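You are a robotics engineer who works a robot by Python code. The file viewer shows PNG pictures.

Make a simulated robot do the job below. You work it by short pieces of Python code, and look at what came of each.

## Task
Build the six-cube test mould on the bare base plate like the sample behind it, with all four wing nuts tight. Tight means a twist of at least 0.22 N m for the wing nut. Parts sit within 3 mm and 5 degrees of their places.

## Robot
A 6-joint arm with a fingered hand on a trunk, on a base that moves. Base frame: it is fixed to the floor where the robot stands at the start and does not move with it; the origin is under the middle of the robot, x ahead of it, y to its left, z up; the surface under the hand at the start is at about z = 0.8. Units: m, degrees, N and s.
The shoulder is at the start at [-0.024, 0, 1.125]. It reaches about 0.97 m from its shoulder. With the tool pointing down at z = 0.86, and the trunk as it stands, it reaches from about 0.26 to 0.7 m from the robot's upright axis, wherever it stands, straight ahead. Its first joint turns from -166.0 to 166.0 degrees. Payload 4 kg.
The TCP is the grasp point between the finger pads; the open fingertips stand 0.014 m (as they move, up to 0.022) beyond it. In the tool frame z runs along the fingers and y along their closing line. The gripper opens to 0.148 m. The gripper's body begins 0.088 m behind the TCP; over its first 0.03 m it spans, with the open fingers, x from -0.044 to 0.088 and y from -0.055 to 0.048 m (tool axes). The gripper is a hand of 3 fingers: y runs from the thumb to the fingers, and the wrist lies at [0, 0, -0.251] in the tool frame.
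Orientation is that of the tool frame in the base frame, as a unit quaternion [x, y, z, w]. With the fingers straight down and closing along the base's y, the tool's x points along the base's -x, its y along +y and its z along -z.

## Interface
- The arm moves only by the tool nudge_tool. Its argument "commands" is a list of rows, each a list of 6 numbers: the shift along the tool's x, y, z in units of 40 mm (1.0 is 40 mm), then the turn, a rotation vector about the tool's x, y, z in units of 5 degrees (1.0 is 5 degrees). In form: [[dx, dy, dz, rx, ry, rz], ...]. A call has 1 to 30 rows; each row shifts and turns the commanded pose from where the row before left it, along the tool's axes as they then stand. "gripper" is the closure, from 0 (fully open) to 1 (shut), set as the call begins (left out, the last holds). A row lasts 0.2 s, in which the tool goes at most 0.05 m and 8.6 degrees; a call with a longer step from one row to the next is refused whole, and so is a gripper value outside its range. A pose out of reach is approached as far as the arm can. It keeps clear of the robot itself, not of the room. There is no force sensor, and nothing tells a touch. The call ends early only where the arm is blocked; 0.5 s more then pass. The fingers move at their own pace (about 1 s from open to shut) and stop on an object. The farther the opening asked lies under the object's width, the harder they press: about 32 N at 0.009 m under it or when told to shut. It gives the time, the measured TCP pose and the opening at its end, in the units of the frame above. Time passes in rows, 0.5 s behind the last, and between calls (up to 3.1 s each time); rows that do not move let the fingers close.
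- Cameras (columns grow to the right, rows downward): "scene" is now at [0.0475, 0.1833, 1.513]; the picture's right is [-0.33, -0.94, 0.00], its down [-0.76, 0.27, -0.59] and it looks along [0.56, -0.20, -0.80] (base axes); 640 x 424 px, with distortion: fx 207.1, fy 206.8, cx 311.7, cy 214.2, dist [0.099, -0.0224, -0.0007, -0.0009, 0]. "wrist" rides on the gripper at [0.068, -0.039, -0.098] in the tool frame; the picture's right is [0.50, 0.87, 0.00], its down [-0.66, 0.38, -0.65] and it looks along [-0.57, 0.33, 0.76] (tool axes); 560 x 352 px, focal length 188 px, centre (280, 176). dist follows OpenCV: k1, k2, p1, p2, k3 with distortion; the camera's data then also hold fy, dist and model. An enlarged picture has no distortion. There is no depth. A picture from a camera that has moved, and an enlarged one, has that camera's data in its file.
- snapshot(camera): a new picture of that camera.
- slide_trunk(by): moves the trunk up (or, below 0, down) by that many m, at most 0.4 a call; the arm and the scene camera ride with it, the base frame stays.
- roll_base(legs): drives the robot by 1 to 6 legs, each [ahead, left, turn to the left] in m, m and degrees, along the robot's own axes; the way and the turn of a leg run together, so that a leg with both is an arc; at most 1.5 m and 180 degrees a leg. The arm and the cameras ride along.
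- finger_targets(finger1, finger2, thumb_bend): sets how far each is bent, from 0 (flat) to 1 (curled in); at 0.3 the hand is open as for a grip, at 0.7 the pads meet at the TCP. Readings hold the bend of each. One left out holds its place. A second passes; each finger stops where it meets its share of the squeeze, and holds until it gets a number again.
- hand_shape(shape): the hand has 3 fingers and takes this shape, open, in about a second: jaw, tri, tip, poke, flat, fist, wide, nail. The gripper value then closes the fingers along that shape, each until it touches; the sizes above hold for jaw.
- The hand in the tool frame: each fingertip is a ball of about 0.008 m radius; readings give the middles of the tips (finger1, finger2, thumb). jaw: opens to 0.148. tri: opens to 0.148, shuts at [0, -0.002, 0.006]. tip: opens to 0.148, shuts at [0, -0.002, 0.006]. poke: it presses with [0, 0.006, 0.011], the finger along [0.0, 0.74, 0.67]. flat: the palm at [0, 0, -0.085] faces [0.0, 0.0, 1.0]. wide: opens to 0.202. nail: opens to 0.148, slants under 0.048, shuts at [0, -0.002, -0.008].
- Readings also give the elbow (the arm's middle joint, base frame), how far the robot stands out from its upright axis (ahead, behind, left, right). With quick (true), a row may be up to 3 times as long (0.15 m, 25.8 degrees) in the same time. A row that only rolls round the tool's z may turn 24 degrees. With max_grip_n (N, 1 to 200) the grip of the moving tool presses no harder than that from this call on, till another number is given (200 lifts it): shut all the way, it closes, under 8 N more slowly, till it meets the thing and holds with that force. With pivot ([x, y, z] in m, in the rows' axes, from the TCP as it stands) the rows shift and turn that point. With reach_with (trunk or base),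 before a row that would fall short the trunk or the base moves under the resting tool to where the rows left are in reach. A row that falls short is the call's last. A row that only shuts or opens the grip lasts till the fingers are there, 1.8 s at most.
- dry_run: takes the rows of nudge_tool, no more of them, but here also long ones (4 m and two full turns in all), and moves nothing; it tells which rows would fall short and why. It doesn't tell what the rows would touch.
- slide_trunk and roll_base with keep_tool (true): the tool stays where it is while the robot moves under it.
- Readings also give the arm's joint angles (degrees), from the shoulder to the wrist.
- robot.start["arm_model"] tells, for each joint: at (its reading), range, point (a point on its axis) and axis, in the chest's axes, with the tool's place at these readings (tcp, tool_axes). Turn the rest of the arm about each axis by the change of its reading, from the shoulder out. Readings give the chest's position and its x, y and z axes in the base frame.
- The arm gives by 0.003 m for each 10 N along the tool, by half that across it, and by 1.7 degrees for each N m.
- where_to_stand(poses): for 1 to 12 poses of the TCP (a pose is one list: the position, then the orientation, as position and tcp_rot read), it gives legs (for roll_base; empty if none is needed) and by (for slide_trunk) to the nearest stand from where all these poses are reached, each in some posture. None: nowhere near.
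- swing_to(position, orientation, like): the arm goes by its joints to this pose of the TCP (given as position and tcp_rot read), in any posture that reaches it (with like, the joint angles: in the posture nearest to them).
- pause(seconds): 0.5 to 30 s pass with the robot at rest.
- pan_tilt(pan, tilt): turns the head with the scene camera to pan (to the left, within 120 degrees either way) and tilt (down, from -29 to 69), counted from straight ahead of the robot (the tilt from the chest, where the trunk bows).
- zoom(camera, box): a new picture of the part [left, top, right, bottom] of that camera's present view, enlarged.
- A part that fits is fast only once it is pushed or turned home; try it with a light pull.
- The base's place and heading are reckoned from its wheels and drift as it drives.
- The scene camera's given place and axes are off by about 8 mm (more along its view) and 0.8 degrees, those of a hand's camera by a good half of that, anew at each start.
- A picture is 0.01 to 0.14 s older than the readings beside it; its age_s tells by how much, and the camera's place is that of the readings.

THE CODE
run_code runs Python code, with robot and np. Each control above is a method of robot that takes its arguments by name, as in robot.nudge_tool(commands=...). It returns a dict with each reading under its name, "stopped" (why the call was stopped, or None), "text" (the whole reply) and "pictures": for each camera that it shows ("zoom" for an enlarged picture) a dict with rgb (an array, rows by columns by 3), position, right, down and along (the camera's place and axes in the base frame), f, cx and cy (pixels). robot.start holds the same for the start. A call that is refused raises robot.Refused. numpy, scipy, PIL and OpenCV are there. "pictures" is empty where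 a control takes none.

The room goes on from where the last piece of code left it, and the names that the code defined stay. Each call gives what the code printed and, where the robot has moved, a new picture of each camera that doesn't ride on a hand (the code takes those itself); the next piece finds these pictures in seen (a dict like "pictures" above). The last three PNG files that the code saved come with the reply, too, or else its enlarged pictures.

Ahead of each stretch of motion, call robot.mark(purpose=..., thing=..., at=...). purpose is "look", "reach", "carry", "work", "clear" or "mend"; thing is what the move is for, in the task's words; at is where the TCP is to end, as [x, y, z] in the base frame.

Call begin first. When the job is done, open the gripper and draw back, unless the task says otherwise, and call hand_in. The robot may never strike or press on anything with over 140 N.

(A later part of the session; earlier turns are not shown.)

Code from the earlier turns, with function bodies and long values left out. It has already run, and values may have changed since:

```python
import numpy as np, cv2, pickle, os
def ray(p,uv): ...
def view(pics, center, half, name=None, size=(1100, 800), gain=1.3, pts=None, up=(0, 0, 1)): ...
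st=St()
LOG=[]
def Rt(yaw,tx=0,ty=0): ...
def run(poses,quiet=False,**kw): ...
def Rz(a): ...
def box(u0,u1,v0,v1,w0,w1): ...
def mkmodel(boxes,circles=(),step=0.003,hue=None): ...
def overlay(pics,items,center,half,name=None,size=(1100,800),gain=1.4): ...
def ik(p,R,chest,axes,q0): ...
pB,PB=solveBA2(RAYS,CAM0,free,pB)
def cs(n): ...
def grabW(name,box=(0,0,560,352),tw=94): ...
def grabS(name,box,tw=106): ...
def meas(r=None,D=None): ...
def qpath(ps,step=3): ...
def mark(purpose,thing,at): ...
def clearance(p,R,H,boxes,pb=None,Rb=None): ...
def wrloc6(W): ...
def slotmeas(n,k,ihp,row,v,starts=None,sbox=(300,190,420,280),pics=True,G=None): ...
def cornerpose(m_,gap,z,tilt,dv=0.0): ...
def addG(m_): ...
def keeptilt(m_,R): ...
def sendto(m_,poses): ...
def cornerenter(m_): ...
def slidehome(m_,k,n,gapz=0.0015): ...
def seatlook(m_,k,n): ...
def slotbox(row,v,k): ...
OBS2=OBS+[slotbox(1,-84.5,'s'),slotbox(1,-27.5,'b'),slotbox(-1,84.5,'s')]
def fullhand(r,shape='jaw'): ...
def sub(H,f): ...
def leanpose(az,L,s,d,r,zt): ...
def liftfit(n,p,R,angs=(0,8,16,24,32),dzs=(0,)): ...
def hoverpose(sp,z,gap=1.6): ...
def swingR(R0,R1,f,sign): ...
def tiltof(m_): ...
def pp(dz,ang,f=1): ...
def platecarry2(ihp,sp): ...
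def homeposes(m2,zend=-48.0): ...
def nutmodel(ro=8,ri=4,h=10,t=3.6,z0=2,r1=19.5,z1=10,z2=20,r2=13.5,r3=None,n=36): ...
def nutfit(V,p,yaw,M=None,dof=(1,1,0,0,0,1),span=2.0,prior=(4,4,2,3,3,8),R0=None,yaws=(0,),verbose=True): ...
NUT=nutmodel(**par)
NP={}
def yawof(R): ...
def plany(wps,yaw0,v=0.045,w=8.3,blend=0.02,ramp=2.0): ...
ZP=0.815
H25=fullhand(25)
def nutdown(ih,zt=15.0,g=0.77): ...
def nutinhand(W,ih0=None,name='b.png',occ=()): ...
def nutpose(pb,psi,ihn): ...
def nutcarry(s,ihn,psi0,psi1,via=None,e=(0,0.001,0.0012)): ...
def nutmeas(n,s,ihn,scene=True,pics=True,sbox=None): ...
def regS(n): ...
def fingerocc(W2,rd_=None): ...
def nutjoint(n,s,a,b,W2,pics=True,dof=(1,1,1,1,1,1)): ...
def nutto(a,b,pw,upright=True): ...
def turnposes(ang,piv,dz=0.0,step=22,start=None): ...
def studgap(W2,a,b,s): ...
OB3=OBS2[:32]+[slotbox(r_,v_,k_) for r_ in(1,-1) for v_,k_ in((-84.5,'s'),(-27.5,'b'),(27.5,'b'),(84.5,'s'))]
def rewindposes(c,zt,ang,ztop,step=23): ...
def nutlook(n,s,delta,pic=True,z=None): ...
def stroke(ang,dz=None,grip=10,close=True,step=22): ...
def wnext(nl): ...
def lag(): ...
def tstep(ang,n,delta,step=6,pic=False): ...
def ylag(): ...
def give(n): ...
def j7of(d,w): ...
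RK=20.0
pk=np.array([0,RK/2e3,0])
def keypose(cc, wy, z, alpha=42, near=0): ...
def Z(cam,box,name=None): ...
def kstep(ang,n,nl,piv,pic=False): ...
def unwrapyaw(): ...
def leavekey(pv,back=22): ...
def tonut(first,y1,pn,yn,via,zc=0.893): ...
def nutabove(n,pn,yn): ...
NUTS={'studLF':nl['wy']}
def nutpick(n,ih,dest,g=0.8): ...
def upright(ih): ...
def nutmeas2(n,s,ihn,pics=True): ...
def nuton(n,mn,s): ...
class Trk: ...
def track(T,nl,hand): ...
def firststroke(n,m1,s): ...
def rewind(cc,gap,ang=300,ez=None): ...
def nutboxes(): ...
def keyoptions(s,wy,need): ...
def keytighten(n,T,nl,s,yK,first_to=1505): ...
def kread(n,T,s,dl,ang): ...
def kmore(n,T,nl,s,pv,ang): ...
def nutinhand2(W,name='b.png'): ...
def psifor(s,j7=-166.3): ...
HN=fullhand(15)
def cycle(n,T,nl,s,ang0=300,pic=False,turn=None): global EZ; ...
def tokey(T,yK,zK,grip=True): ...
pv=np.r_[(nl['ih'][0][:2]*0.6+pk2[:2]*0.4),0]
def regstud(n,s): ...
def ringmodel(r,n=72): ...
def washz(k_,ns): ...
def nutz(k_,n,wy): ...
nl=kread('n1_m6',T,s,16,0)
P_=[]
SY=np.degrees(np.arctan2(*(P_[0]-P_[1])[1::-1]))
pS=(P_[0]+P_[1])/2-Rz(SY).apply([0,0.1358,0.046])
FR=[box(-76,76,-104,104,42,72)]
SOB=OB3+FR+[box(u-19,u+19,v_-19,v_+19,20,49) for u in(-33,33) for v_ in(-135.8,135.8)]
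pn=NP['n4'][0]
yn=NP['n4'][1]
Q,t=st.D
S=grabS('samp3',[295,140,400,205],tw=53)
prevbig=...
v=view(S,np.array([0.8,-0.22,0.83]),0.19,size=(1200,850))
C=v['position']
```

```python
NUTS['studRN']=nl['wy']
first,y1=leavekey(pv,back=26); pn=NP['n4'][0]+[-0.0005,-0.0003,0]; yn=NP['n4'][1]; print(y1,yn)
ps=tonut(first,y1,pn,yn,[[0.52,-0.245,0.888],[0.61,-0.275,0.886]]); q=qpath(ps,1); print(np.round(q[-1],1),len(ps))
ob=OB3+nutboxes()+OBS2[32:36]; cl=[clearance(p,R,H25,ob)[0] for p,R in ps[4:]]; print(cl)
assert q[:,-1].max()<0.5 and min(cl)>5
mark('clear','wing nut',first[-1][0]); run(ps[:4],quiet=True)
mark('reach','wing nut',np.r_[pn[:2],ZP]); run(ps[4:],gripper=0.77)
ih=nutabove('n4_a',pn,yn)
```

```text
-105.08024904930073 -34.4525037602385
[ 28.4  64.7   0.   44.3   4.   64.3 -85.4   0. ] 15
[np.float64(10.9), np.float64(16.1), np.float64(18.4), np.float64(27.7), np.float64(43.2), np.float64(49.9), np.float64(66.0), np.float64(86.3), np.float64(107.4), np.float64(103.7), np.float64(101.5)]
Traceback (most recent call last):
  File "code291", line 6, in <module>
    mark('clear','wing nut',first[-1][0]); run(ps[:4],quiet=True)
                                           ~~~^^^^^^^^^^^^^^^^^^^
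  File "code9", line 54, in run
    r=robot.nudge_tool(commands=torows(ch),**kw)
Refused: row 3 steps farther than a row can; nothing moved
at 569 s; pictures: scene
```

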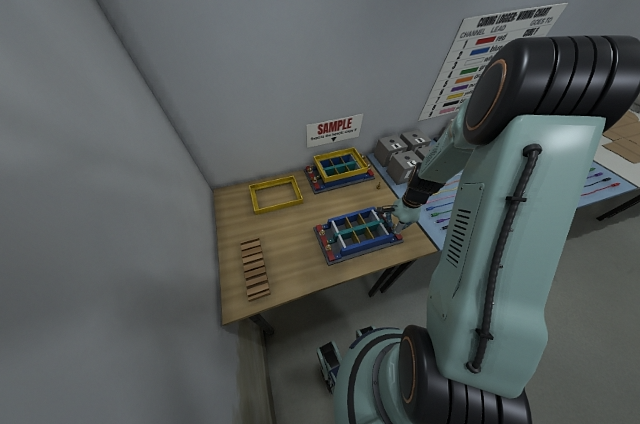

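```python
first,y1=leavekey(pv,back=24)
ps=tonut(first,y1,pn,yn,[[0.52,-0.245,0.888],[0.61,-0.275,0.886]])
mark('clear','wing nut',first[-1][0]); run(ps[:4],quiet=True); print('lag after release',round(ylag(),2))
mark('reach','wing nut',np.r_[pn[:2],ZP]); run(ps[4:],gripper=0.77)
ih=nutabove('n4_a',pn,yn)
```

```text
lag after release -0.13
t 573.3 stop=None pos [ 0.7252 -0.3092  0.8407] yaw -34.46 zax [-0.0037 -0.0051 -1.    ] open 0.0334
   meas-cmd mm [-0.9  2.  -1.3] deg [-0.29  0.21 -0.01] bend [0.61, 0.61, 0.61] tips [[0.0205, 0.0124, 0.0063], [-0.0213, 0.0115, 0.0056], [-0.0009, -0.0252, 0.0062]]
   q [28.2, 64.5, 0.0, 45.0, 3.5, 63.8, -85.0] chest [0.0832, 0.0209, 1.1289] base [0.1378, 0.0192, 0.0]
fit pos [ 726.62 -309.94  799.98] rpy [  0.     0.   -34.78] ['158 pts med 0.05'] sd [0.29 0.05 0.49 0.21] off []
  scores [131, 130, 47, 46, 44]
nut in tool [-1.94  1.4  40.27] -34.58
at 573 s; pictures: scene, b.png
```

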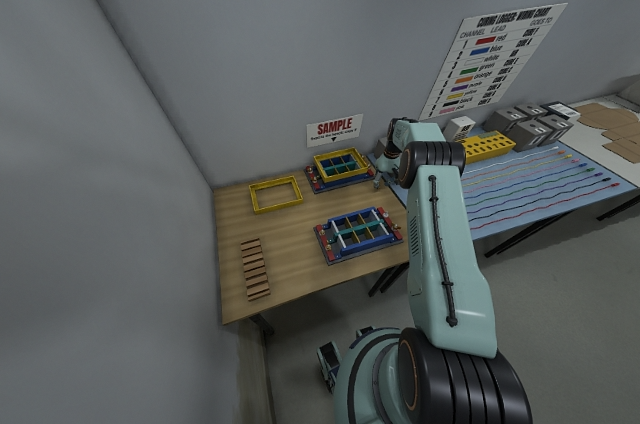

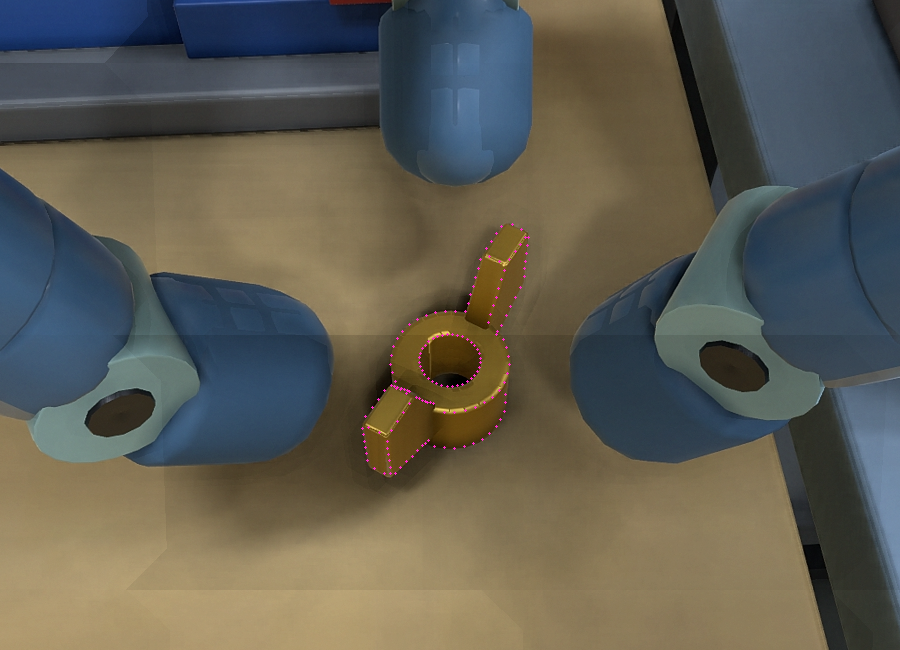

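```python
s=PB['studRF'].copy()
ihn=nutpick('n4_b',ih,s,g=0.79)
```

```text
t 576.3 stop=None pos [ 0.7283 -0.308   0.8386] yaw -34.60 zax [-0.0018 -0.0057 -1.    ] open 0.0137
   meas-cmd mm [-0.5  2.7 -1.7] deg [-0.33  0.1  -0.15] bend [0.67, 0.68, 0.67] tips [[0.0119, 0.0096, 0.005], [-0.0105, 0.0063, 0.0042], [0.0001, -0.0141, 0.0059]]
   q [28.1, 65.1, 0.0, 44.1, 3.5, 64.0, -84.8] chest [0.0831, 0.021, 1.1289] base [0.1378, 0.0192, 0.0]
[108, 108, 107, 106, 106, 68, 68, 67, 66, 62, 57, 43] nut bottom in tool [ 0.75  0.06 14.77] axis lean (x,y) deg [-2.97  4.01] wing angle 6.68
at 576 s; pictures: scene, b.png
```

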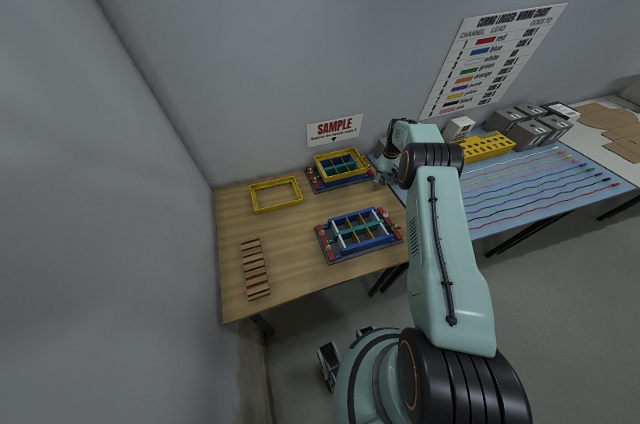

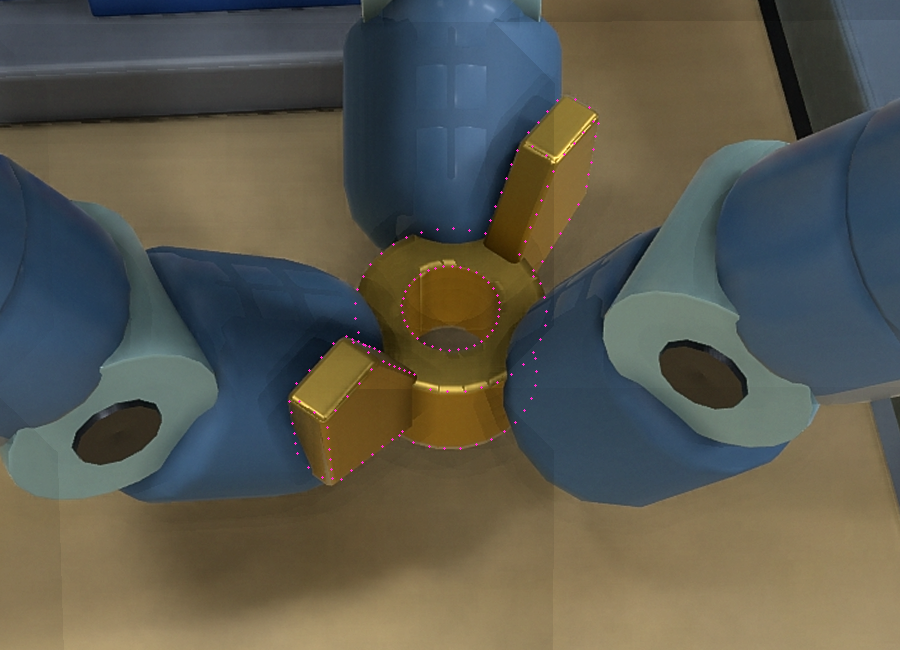

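```python
psi,q=psifor(s); print(psi,np.round(q,1))
ps=nutcarry(s,upright(ihn),unwrapyaw(),psi,e=(-0.0005,0.0008,-0.0008)); q=qpath(ps,1)
ob=OB3+nutboxes(); cl=[clearance(p,R,HN,ob)[0] for p,R in ps]; cs_=[clearance(p,R,HN,SOB,pS,Rz(SY))[0] for p,R in ps]; print(cl,min(cs_))
assert q[:,-1].max()<0.5 and min(cl)>8 and min(cs_)>8
run(ps); ih2=nutinhand2(grabW('n4_b2',(120,0,480,300)),name=None); mn=nutmeas2('n4_c',s,ih2)
```

```text
40.70925467658648 [  30.3   37.1    0.   101.8    6.7   34.8 -166.3]
[np.float64(104.3), np.float64(103.3), np.float64(99.7), np.float64(83.5), np.float64(67.8), np.float64(55.4), np.float64(46.4), np.float64(44.6), np.float64(38.9), np.float64(33.2), np.float64(26.2), np.float64(22.6), np.float64(21.6)] 30.1
t 579.4 stop=None pos [ 0.5587 -0.2373  0.8743] yaw 40.69 zax [-0.0037 -0.0014 -1.    ] open 0.0143
   meas-cmd mm [-0.8  1.8 -1.1] deg [-0.08  0.21 -0.02] bend [0.67, 0.68, 0.66] tips [[0.0121, 0.0083, 0.0047], [-0.0092, 0.0075, 0.0042], [0.0, -0.0139, 0.0045]]
   q [30.1, 35.2, 0.0, 101.5, 6.0, 37.2, -165.4] chest [0.0832, 0.0209, 1.1289] base [0.1378, 0.0192, 0.0]
[112, 111, 110, 110, 108, 108, 107, 90, 88, 77, 51, 51] nut bottom in tool [ 1.02 -0.17 14.64] axis lean (x,y) deg [-3.16  1.4 ] wing angle 5.3
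wrist nut-stud [-0.41 -1.24  3.6 ] tilt [-1.19 -3.09] wing yaw -144.6 scores 106 78
joint nut-stud [-0.4  -1.18  3.46] tilt [-1.11 -2.86] wing yaw -144.6 scores 106 83
in tool [ 0.93 -0.13 14.87] pic-cmd [-0.69  0.36 -1.05]
at 579 s; pictures: scene, a.png, b.png
```

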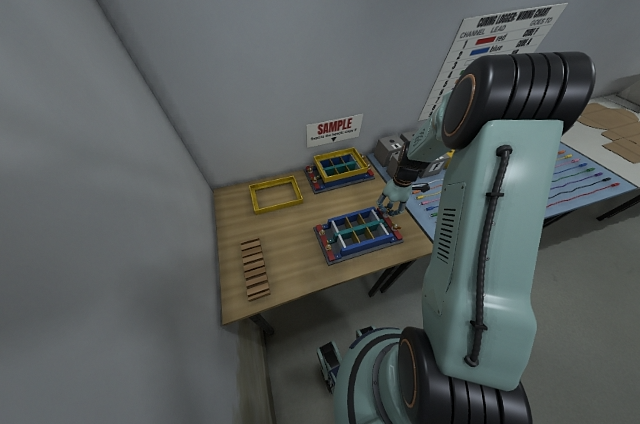

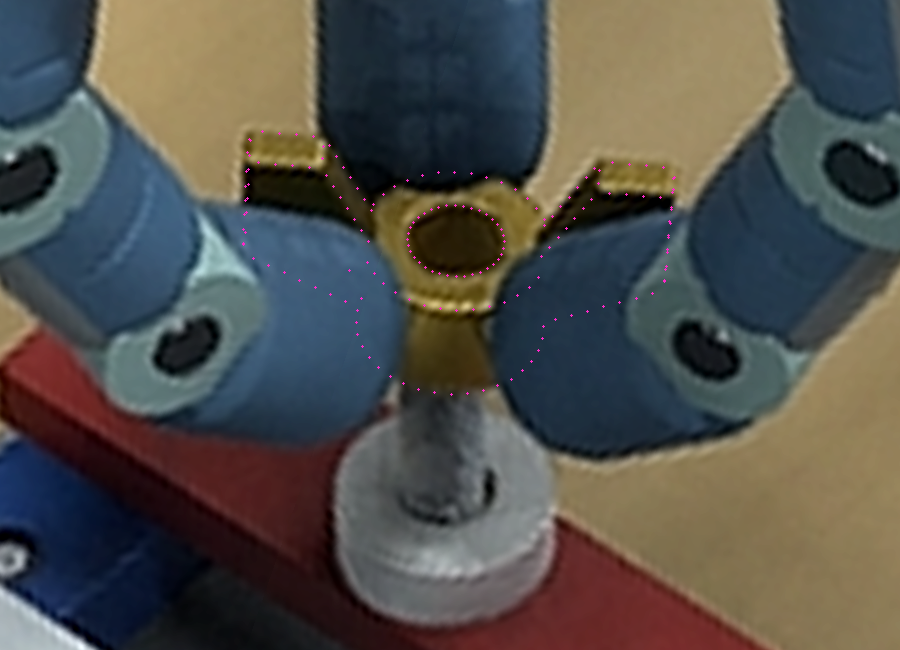

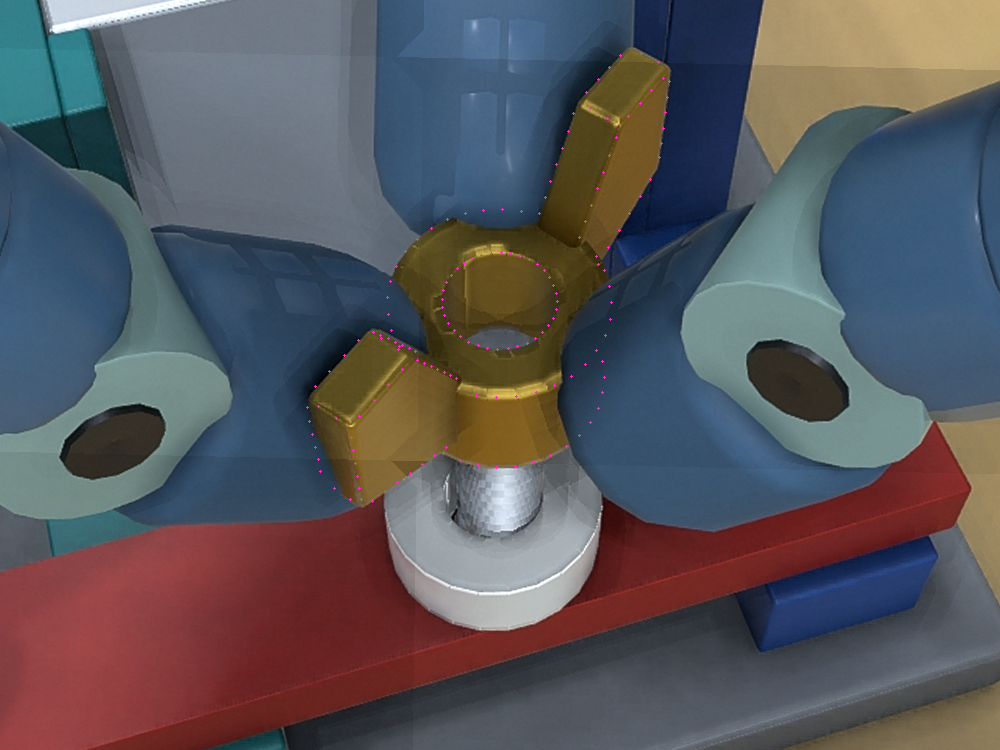

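```python
import inspect
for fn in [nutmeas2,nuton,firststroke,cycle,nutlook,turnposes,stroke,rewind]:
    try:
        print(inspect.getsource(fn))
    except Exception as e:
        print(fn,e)
print(mn)
print(s, st.cp, yawof(st.cR))
```

```text
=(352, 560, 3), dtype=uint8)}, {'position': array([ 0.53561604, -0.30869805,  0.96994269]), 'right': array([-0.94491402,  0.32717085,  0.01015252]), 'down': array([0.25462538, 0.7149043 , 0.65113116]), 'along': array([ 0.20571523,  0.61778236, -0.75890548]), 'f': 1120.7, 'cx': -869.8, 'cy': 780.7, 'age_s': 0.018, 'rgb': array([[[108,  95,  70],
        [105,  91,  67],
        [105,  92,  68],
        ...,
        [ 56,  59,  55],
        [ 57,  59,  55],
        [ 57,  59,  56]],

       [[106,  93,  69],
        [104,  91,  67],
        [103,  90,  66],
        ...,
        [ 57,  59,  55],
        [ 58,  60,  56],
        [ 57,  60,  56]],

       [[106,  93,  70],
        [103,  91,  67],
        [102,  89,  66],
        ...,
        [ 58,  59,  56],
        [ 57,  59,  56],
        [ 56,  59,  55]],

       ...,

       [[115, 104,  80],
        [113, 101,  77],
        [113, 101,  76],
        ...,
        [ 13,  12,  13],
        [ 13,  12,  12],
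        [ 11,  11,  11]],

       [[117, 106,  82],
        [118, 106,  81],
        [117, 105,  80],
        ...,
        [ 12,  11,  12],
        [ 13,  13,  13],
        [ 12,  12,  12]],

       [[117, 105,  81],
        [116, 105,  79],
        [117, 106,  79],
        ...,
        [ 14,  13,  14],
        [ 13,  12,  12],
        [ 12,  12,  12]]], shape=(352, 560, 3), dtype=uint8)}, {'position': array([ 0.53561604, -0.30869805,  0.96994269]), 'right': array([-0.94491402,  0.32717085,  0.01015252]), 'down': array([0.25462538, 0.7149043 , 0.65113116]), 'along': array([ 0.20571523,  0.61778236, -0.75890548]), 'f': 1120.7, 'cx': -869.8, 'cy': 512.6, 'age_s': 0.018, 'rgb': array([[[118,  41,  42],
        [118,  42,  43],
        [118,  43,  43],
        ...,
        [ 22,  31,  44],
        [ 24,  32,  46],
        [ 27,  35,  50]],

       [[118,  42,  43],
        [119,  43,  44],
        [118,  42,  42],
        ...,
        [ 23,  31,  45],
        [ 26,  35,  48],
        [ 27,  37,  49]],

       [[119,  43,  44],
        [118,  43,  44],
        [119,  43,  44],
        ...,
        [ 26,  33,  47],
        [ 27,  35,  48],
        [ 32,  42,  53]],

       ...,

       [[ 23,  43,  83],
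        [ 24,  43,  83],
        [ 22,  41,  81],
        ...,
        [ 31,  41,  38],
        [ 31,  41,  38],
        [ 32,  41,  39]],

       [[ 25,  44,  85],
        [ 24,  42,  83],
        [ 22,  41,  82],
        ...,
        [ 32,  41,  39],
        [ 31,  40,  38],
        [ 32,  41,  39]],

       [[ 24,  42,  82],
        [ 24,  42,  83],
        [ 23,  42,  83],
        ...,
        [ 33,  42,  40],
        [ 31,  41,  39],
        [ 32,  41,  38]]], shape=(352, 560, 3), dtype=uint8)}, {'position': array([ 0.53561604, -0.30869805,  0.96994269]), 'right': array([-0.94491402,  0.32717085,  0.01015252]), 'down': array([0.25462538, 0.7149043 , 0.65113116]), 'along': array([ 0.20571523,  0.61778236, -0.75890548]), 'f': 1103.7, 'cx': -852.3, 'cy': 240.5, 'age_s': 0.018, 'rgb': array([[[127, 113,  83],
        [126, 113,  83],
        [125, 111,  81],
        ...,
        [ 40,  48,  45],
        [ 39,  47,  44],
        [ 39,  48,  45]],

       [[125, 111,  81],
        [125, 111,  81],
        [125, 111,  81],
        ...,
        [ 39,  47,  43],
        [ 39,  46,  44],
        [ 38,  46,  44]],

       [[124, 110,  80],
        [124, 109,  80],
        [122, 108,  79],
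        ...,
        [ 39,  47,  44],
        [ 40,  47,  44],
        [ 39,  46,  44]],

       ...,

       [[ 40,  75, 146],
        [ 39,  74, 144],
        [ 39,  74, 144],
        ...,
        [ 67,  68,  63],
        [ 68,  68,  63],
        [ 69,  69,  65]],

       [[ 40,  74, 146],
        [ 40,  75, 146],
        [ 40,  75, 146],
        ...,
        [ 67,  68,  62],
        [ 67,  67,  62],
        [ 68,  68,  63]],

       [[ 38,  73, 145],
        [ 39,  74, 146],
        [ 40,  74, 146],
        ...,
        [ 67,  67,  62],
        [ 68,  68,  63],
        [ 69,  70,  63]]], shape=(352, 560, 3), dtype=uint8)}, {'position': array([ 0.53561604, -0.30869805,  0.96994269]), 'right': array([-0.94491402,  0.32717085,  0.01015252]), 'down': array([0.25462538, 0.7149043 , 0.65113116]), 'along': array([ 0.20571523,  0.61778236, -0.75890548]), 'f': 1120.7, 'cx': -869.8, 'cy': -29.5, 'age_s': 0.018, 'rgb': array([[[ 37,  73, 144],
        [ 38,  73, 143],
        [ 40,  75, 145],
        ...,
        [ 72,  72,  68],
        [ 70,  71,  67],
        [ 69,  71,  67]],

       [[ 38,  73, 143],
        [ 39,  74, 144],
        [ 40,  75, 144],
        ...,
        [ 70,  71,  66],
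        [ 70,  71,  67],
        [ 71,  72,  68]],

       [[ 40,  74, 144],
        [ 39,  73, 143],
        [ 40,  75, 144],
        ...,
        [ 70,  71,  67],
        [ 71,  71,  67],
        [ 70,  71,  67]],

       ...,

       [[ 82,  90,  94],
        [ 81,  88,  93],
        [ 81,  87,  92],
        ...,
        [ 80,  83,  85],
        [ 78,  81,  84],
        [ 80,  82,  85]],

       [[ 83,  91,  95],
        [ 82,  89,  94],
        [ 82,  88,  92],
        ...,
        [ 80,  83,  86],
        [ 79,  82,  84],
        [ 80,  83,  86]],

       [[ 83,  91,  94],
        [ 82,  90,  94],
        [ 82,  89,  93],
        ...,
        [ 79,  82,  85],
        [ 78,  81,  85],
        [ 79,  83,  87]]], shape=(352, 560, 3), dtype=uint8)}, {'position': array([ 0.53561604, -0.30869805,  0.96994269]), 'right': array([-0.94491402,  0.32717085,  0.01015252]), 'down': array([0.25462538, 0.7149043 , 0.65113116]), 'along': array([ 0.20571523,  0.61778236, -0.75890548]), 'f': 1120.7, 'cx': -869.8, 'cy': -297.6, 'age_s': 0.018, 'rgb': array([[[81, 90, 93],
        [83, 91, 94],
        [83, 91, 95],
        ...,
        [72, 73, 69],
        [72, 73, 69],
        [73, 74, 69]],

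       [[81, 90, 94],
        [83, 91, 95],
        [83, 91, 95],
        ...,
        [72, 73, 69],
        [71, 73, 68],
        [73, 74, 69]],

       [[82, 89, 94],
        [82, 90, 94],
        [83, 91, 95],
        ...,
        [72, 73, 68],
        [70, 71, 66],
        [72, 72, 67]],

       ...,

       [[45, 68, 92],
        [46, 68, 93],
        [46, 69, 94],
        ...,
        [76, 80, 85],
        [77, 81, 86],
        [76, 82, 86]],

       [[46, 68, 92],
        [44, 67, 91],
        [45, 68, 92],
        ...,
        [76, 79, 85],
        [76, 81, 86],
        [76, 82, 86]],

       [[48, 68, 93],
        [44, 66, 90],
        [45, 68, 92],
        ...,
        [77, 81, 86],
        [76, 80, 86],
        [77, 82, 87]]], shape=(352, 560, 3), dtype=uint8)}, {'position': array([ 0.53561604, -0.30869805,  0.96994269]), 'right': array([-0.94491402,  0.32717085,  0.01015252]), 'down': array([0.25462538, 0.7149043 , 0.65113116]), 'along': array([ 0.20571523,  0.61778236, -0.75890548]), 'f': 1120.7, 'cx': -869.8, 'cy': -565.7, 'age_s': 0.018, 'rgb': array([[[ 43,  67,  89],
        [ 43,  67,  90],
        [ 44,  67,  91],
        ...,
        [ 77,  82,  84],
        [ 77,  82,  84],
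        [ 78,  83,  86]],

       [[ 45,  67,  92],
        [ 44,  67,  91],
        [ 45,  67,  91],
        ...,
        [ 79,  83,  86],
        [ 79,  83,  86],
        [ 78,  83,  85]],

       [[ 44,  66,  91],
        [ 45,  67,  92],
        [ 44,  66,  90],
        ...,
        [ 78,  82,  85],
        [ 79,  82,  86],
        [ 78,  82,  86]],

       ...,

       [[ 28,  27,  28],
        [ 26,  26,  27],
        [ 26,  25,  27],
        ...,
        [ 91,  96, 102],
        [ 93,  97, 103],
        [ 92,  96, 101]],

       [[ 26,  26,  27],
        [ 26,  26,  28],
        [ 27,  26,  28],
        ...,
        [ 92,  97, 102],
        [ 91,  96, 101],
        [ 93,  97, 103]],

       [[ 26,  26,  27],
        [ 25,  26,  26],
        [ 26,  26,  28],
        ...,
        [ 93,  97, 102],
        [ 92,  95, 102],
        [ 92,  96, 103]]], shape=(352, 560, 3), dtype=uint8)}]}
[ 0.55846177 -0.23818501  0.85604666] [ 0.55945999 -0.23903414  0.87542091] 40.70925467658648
at 579 s; pictures: none, as the robot has not moved
```

```python
d=(mn['f'][0]*0.65+mn['fw'][0]*0.35-s); p1=st.cp-np.r_[d[:2],d[2]-0.0015]
mark('carry','wing nut',np.r_[s[:2],0.858])
run([(p1,st.cR)],quiet=True)
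mn=nutmeas2('n4_c2',s,mn['ih'])
print(np.round((mn['f'][0]-s)*1e3,2),np.round((mn['fw'][0]-s)*1e3,2))
```

```text
wrist nut-stud [ 0.04 -0.27  1.59] tilt [-0.71 -3.6 ] wing yaw -145.1 scores 106 71
joint nut-stud [-0.01 -0.25  1.39] tilt [-0.12 -2.8 ] wing yaw -144.9 scores 107 89
in tool [ 1.01 -0.24 14.59] pic-cmd [-0.69  0.22 -1.4 ]
[-0.01 -0.25  1.39] [ 0.07 -0.17  1.39]
at 580 s; pictures: scene, a.png, b.png
```

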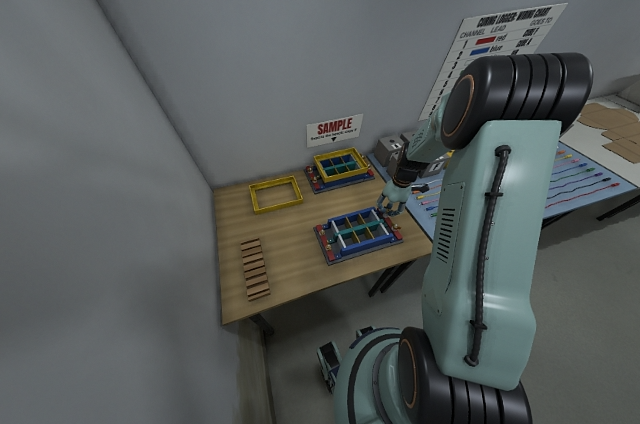

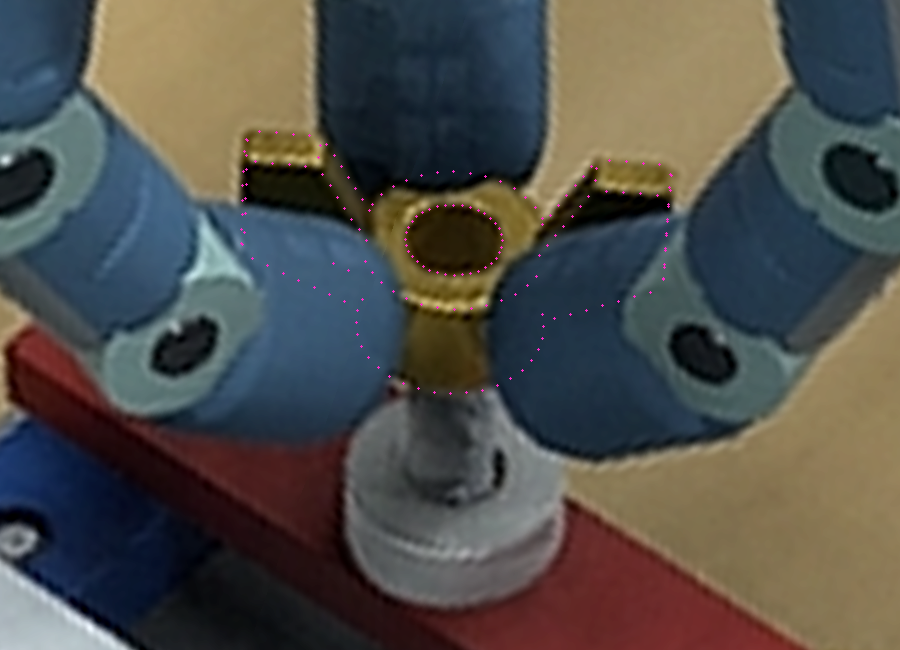

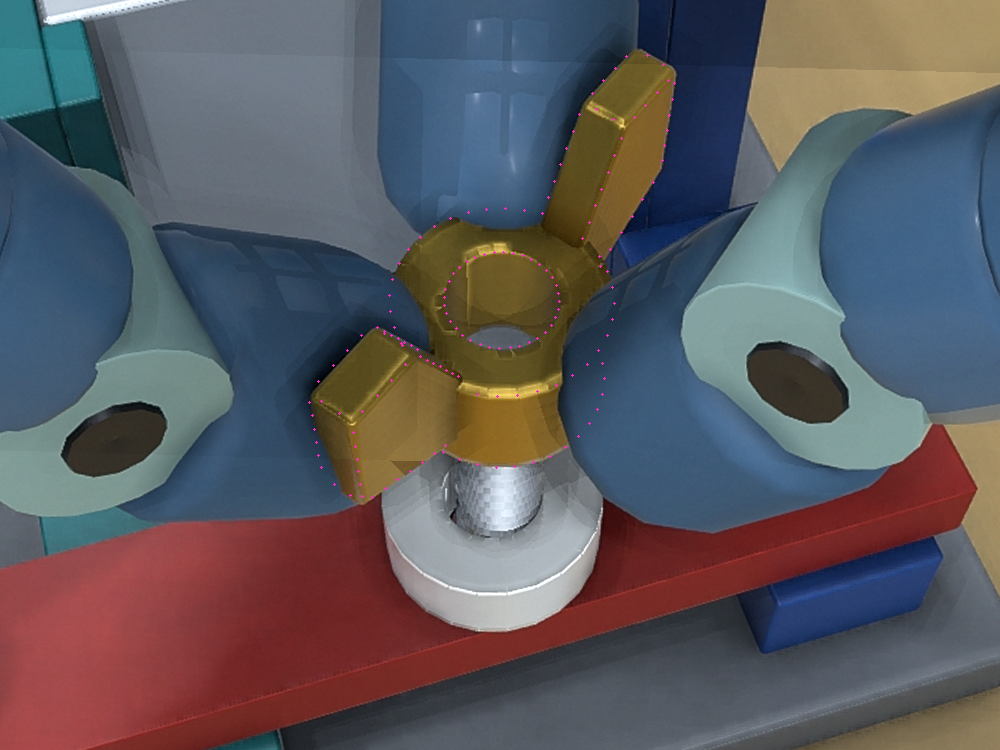

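```python
m1,ok=nuton('n4_d',mn,s); print(ok)
```

```text
wrist nut-stud [-0.18  0.33 -6.83] tilt [ 0.36 -2.63] wing yaw -144.8 scores 115 79
joint nut-stud [-0.16  0.49 -7.11] tilt [ 0.31 -2.66] wing yaw -144.9 scores 108 84
in tool [ 1.12 -0.14 14.76] pic-cmd [-0.71  0.76 -1.33]
t 582.1 stop=None pos [ 0.5595 -0.2362  0.8565] yaw 40.69 zax [-0.0037 -0.0014 -1.    ] open 0.0139
   meas-cmd mm [-0.5  1.8  0.2] deg [-0.08  0.21 -0.02] bend [0.67, 0.68, 0.67] tips [[0.0121, 0.0083, 0.0047], [-0.0092, 0.0075, 0.0042], [0.0003, -0.0132, 0.0059]]
   q [29.8, 37.2, 0.0, 101.5, 6.1, 35.2, -165.3] chest [0.0828, 0.0212, 1.129] base [0.1377, 0.0192, 0.0]
wrist nut-stud [ -0.02   0.31 -12.86] tilt [-0.82 -0.75] wing yaw -145.1 scores 97 54
joint nut-stud [ -0.11   0.02 -12.57] tilt [-0.5  -0.25] wing yaw -145.0 scores 98 52
in tool [ 1.23 -0.2  13.76] pic-cmd [-0.75  0.75  0.98]
stud over nut bottom 13.17
True
at 582 s; pictures: scene, a.png, b.png
```

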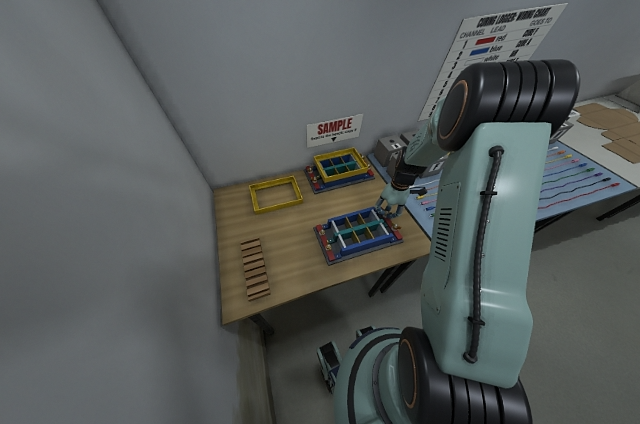

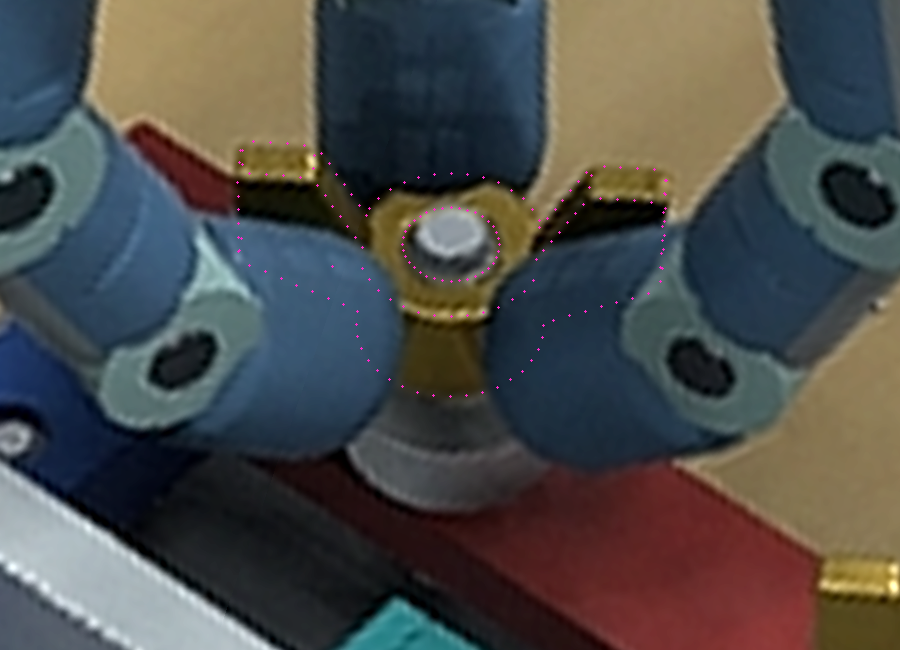

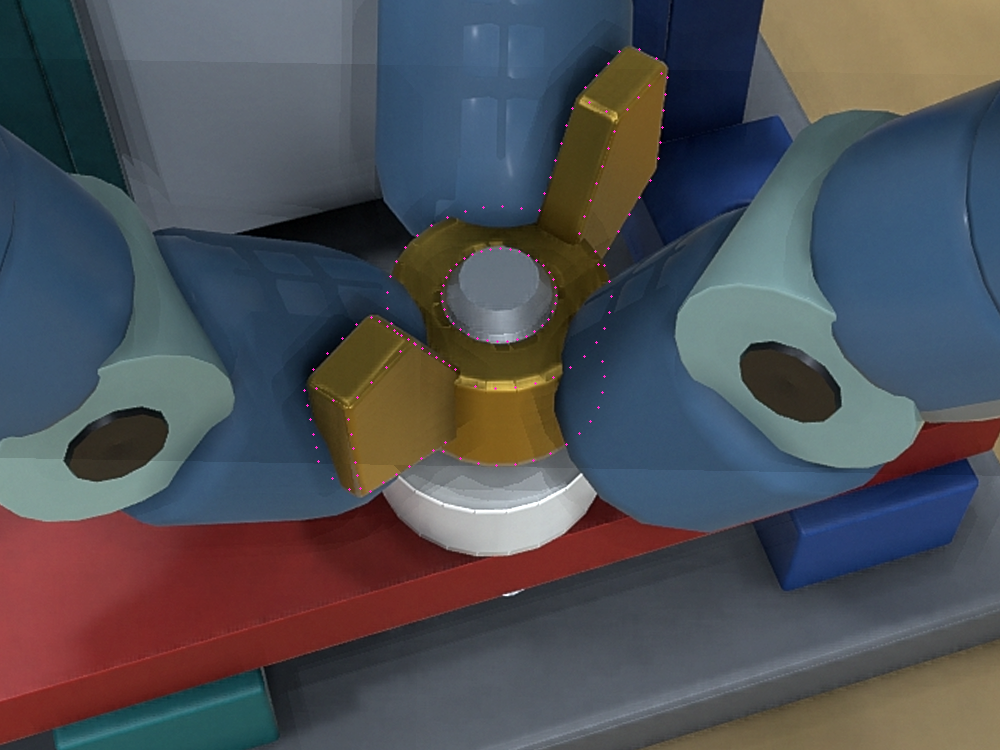

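```python
T,nl=firststroke('n4_e',m1,s)
if nl['gap']>0.0134:
    nl,ok=cycle('n4_f',T,nl,s,pic=True); print(ok)
```

```text
nut: score 78 stud over nut bottom 14.12 nut-stud [ -0.11   0.08 -14.65] in tool [ 0.73  0.26 14.43] wing angle in tool 3.9 wing yaw 64.8 pic-cmd [-0.53  0.16 -0.43] yaw lag pic -0.22
   turned 330, total 330, depth expected 14.15 j7 166.4
nut: score 106 stud over nut bottom 14.07 nut-stud [ -0.02   0.25 -13.96] in tool [ 0.24  0.31 13.63] wing angle in tool 120.5 wing yaw 64.8 pic-cmd [-0.45  0.59 -2.  ] yaw lag pic 0.32
   turned -0, total 330, depth expected 14.15 j7 -130.1
t 594.1 stop=None pos [ 0.5571 -0.2348  0.8548] yaw 68.85 zax [-0.005   0.0038 -1.    ] open 0.0126
   meas-cmd mm [-2.1  4.  -1.9] deg [ 0.22  0.29 -0.06] bend [0.67, 0.68, 0.65] tips [[0.0119, 0.0072, 0.0059], [-0.0099, 0.0053, 0.0055], [0.0003, -0.0152, 0.0055]]
   q [30.0, 37.4, 0.0, 101.7, 6.6, 35.0, 165.9] chest [0.0832, 0.0213, 1.1289] base [0.1378, 0.0192, 0.0]
nut: score 81 stud over nut bottom 15.05 nut-stud [ -0.14  -0.21 -15.23] in tool [ 1.25 -0.92 13.74] wing angle in tool 115.9 wing yaw 132.9 pic-cmd [-1.22  1.82 -2.11] yaw lag pic -0.06
   turned 292, total 622, depth expected 15.16 j7 165.9
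True
at 594 s; pictures: scene, b.png
```

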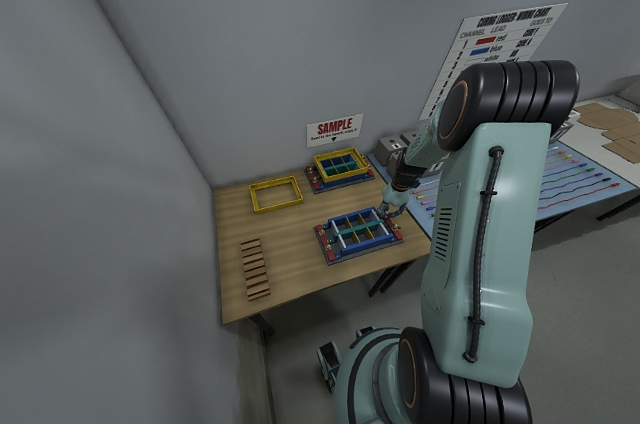

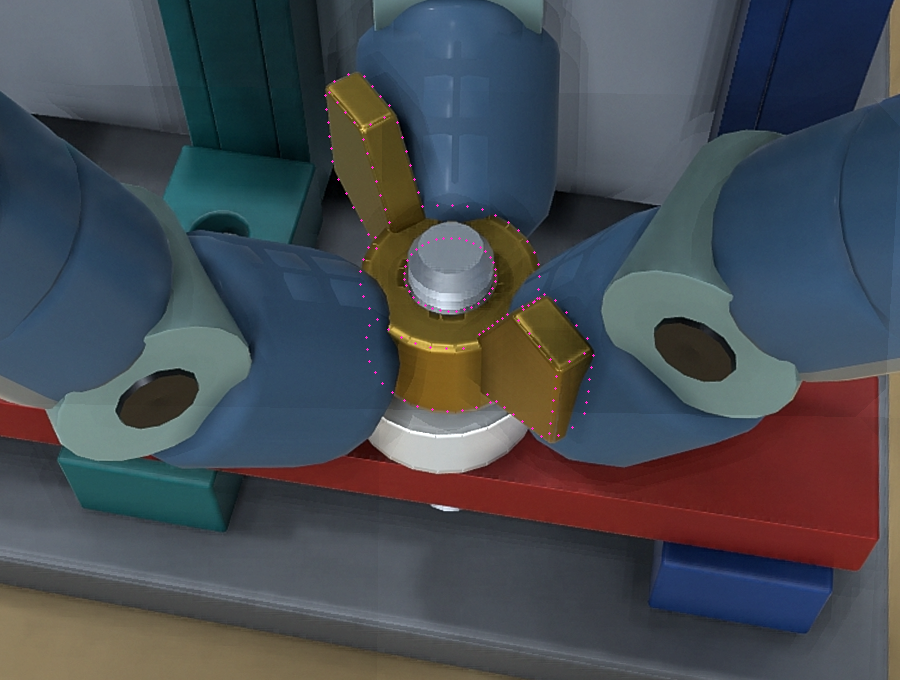

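```python
nl,ok=cycle('n4_g',T,nl,s)
if ok: nl,ok=cycle('n4_h',T,nl,s,pic=True)
print(ok,T.tot)
```

```text
nut: score 105 stud over nut bottom 15.18 nut-stud [ -0.19  -0.06 -14.78] in tool [ 0.29 -0.18 13.7 ] wing angle in tool 61.8 wing yaw 131.4 pic-cmd [-0.57  0.63 -2.3 ] yaw lag pic 0.22
   turned 1, total 624, depth expected 15.17 j7 -137.9
t 603.0 stop=None pos [ 0.5606 -0.2373  0.8542] yaw 68.60 zax [ 0.  0. -1.] open 0.0094
   meas-cmd mm [ 1.4  1.4 -2. ] deg [ 0.   -0.   -0.31] bend [0.67, 0.67, 0.68] tips [[0.0123, 0.0068, 0.0058], [-0.0132, 0.0067, 0.0063], [0.0006, -0.0117, 0.0063]]
   q [30.1, 37.4, 0.0, 101.7, 6.7, 34.4, 166.0] chest [0.0828, 0.0201, 1.13] base [0.1378, 0.0192, 0.0]
nut: score 65 stud over nut bottom 16.20 nut-stud [ -0.14   0.06 -16.78] in tool [-0.88  2.42 14.78] wing angle in tool 55.6 wing yaw 13.0 pic-cmd [ 1.06 -1.22 -2.16] yaw lag pic -0.29
   turned 298, total 922, depth expected 16.20 j7 166.0
nut: score 100 stud over nut bottom 16.18 nut-stud [ -0.01   0.2  -16.04] in tool [ 0.24  0.35 15.68] wing angle in tool 0.7 wing yaw 12.7 pic-cmd [-0.24  0.32 -0.97] yaw lag pic 0.03
   turned 0, total 922, depth expected 16.20 j7 -138.2
t 611.8 stop=None pos [ 0.5584 -0.2382  0.8525] yaw 68.76 zax [-0.0105 -0.0024 -0.9999] open 0.0117
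   meas-cmd mm [-0.7  0.4 -3.1] deg [-0.14  0.6  -0.15] bend [0.67, 0.67, 0.67] tips [[0.0092, 0.0065, 0.0059], [-0.0112, 0.0088, 0.0054], [0.0004, -0.0138, 0.0066]]
   q [30.0, 37.6, 0.0, 101.4, 5.8, 35.0, 166.6] chest [0.0826, 0.0206, 1.1301] base [0.1378, 0.0192, 0.0]
nut: score 94 stud over nut bottom 17.19 nut-stud [ -0.03  -0.07 -17.52] in tool [-1.98 -0.04 15.06] wing angle in tool -6.2 wing yaw 75.0 pic-cmd [-1.24 -1.48 -2.01] yaw lag pic -0.05
   turned 298, total 1220, depth expected 17.24 j7 166.6
True 1220.01201330119
at 612 s; pictures: scene, b.png
```

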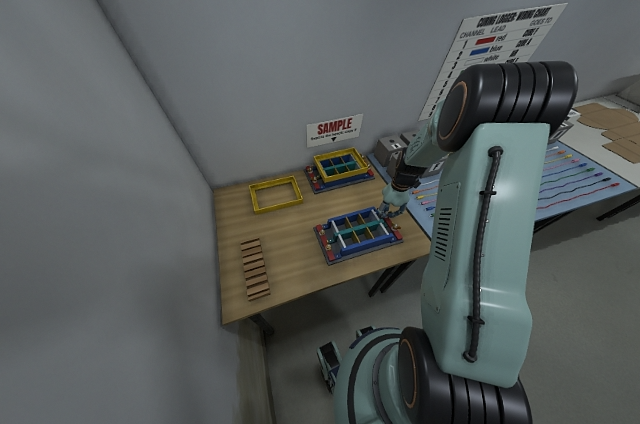

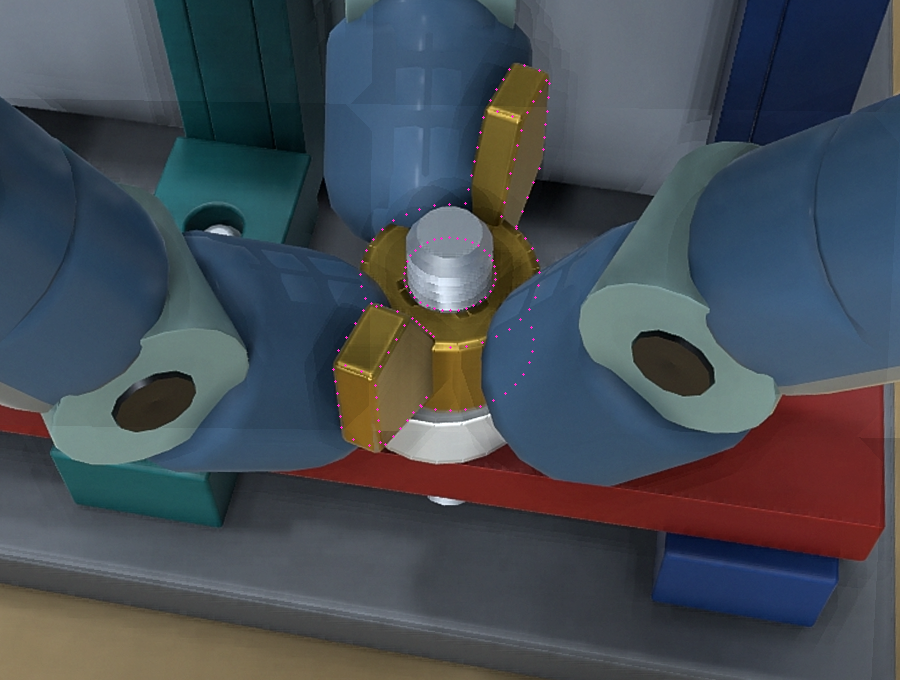

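```python
HK=fullhand(RK); ob=OB3+nutboxes()
print(unwrapyaw(),st.r['joint angles'][6],NUTS)
for y in range(60,400,15):
    print(y,'j7 %.0f'%(st.r['joint angles'][6]-(y-unwrapyaw())),np.round(clearance(np.r_[s[:2],0.857]-Rt(y).apply(pk),Rt(y),HK,ob)[0]*1e3,1))
```

```text
-291.0907453234137 166.6 {'studLF': np.float64(154.80811555791277), 'studLN': np.float64(174.17109062609563), 'studRN': np.float64(31.52014361112711)}
60 j7 -184 12600.0
75 j7 -199 12700.0
90 j7 -214 13400.0
105 j7 -229 11200.0
120 j7 -244 8800.0
135 j7 -259 1600.0
150 j7 -274 -500.0
165 j7 -289 2200.0
180 j7 -304 1200.0
195 j7 -319 2400.0
210 j7 -334 -500.0
225 j7 -349 1800.0
240 j7 -364 9200.0
255 j7 -379 5100.0
270 j7 -394 5900.0
285 j7 -409 12800.0
300 j7 -424 12700.0
315 j7 -439 10900.0
330 j7 -454 12300.0
345 j7 -469 14000.0
360 j7 -484 14000.0
375 j7 -499 14000.0
390 j7 -514 12200.0
at 612 s; pictures: none, as the robot has not moved
```

```python
for y in range(120,260,10):
    print(y,clearance(np.r_[s[:2],0.857]-Rt(y).apply(pk),Rt(y),HK,ob))
print(len(OB3)); 
for b in OB3: print(b if not isinstance(b,np.ndarray) else np.round(b,4).tolist())
```

```text
120 (np.float64(8.8), ((2, 0), 13))
130 (np.float64(3.8), ((2, 0), 14))
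140 (np.float64(-0.3), ((2, 0), 14))
150 (np.float64(-0.5), ((2, 0), 14))
160 (np.float64(3.1), ((2, 0), 32))
170 (np.float64(1.6), ((2, 0), 32))
180 (np.float64(1.2), ((2, 0), 32))
190 (np.float64(1.8), ((2, 0), 32))
200 (np.float64(3.4), ((2, 0), 32))
210 (np.float64(-0.5), ((2, 0), 1))
220 (np.float64(-0.1), ((2, 0), 1))
230 (np.float64(4.1), ((2, 0), 1))
240 (np.float64(9.2), ((2, 0), 0))
250 (np.float64(6.0), ((2, 0), 75))
40
(array([-0.0045, -0.0995,  0.    ]), array([0.0035, 0.0995, 0.0499]))
(array([ 0.0034, -0.0995,  0.    ]), array([ 0.0074, -0.0895,  0.0499]))
(array([ 0.0034, -0.0794,  0.    ]), array([ 0.0074, -0.0305,  0.0499]))
(array([ 0.0034, -0.0245,  0.    ]), array([0.0074, 0.0245, 0.0499]))
(array([0.0034, 0.0305, 0.    ]), array([0.0074, 0.0794, 0.0499]))
(array([0.0034, 0.0895, 0.    ]), array([0.0074, 0.0995, 0.0499]))
(array([-0.0084, -0.0995,  0.    ]), array([-0.0044, -0.0895,  0.0499]))
(array([-0.0084, -0.0794,  0.    ]), array([-0.0044, -0.0305,  0.0499]))
(array([-0.0084, -0.0245,  0.    ]), array([-0.0044,  0.0245,  0.0499]))
(array([-0.0084,  0.0305,  0.    ]), array([-0.0044,  0.0794,  0.0499]))
(array([-0.0084,  0.0895,  0.    ]), array([-0.0044,  0.0995,  0.0499]))
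(array([-0.0094,  0.0994,  0.    ]), array([0.0084, 0.1474, 0.012 ]))
(array([-0.0094, -0.1474,  0.    ]), array([ 0.0084, -0.0994,  0.012 ]))
(array([ 0.0615, -0.099 ,  0.    ]), array([0.0715, 0.1   , 0.0499]))
(array([ 0.0576, -0.099 ,  0.    ]), array([ 0.0616, -0.089 ,  0.0499]))
(array([ 0.0576, -0.0789,  0.    ]), array([ 0.0616, -0.03  ,  0.0499]))
(array([ 0.0576, -0.024 ,  0.    ]), array([0.0616, 0.025 , 0.0499]))
(array([0.0576, 0.031 , 0.    ]), array([0.0616, 0.0799, 0.0499]))
(array([0.0576, 0.09  , 0.    ]), array([0.0616, 0.1   , 0.0499]))
(array([0.0576, 0.0999, 0.    ]), array([0.0754, 0.1479, 0.012 ]))
(array([ 0.0576, -0.1469,  0.    ]), array([ 0.0754, -0.0989,  0.012 ]))
(array([-0.072 , -0.0991,  0.    ]), array([-0.062 ,  0.0999,  0.0499]))
(array([-0.0621,  0.0899,  0.    ]), array([-0.0581,  0.0999,  0.0499]))
(array([-0.0621,  0.0309,  0.    ]), array([-0.0581,  0.0798,  0.0499]))
(array([-0.0621, -0.0241,  0.    ]), array([-0.0581,  0.0249,  0.0499]))
(array([-0.0621, -0.079 ,  0.    ]), array([-0.0581, -0.0301,  0.0499]))
(array([-0.0621, -0.0991,  0.    ]), array([-0.0581, -0.0891,  0.0499]))
(array([-0.0759, -0.147 ,  0.    ]), array([-0.0581, -0.099 ,  0.012 ]))
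(array([-0.0759,  0.0998,  0.    ]), array([-0.0581,  0.1478,  0.012 ]))
(array([-0.085, -0.151, -0.01 ]), array([0.085, 0.151, 0.   ]))
(array([-0.079,  0.125,  0.012]), array([0.079, 0.147, 0.02 ]))
(array([-0.079, -0.147,  0.012]), array([ 0.079, -0.125,  0.02 ]))
(array([ 0.0042, -0.0888,  0.    ]), array([ 0.0608, -0.0802,  0.05  ]))
(array([ 0.0042, -0.0298,  0.    ]), array([ 0.0608, -0.0252,  0.05  ]))
(array([0.0042, 0.0252, 0.    ]), array([0.0608, 0.0298, 0.05  ]))
(array([0.0042, 0.0802, 0.    ]), array([0.0608, 0.0888, 0.05  ]))
(array([-0.06155, -0.0888 ,  0.     ]), array([-0.00495, -0.0802 ,  0.05   ]))
(array([-0.06155, -0.0298 ,  0.     ]), array([-0.00495, -0.0252 ,  0.05   ]))
(array([-0.06155,  0.0252 ,  0.     ]), array([-0.00495,  0.0298 ,  0.05   ]))
(array([-0.06155,  0.0802 ,  0.     ]), array([-0.00495,  0.0888 ,  0.05   ]))
at 612 s; pictures: none, as the robot has not moved
```

```python
nl,ok=cycle('n4_i',T,nl,s,ang0=180,turn=152,pic=True); print(ok,T.tot,unwrapyaw(),st.r['joint angles'][6]); print(keyoptions(s,nl['wy'],130))
```

```text
nut: score 104 stud over nut bottom 17.25 nut-stud [ -0.13   0.06 -17.63] in tool [-1.22 -0.42 14.11] wing angle in tool 0.2 wing yaw 74.6 pic-cmd [ 0.15  1.35 -2.66] yaw lag pic -0.26
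   turned 0, total 1220, depth expected 17.24 j7 -19.8
t 618.4 stop=None pos [ 0.559  -0.2376  0.8514] yaw 102.70 zax [ 0.  0. -1.] open 0.0131
   meas-cmd mm [-0.   0.8 -3.3] deg [ 0.    0.   -0.38] bend [0.68, 0.67, 0.67] tips [[0.0106, 0.0075, 0.0046], [-0.011, 0.0087, 0.0053], [0.0004, -0.0141, 0.0067]]
   q [30.1, 37.6, 0.0, 101.8, 6.7, 34.1, 131.7] chest [0.0828, 0.0203, 1.1301] base [0.1377, 0.0192, 0.0]
nut: score 76 stud over nut bottom 17.79 nut-stud [  0.27   0.48 -17.54] in tool [-1.26 -0.36 12.95] wing angle in tool -10.3 wing yaw 113.2 pic-cmd [-0.3  -0.6  -3.19] yaw lag pic -0.20
   turned 141, total 1362, depth expected 17.73 j7 131.7
True 1361.8247001528725 -256.9211061743314 131.7
[(np.float64(-24.784116929535685), -100, np.float64(-1.0))]
at 618 s; pictures: scene, b.png
```

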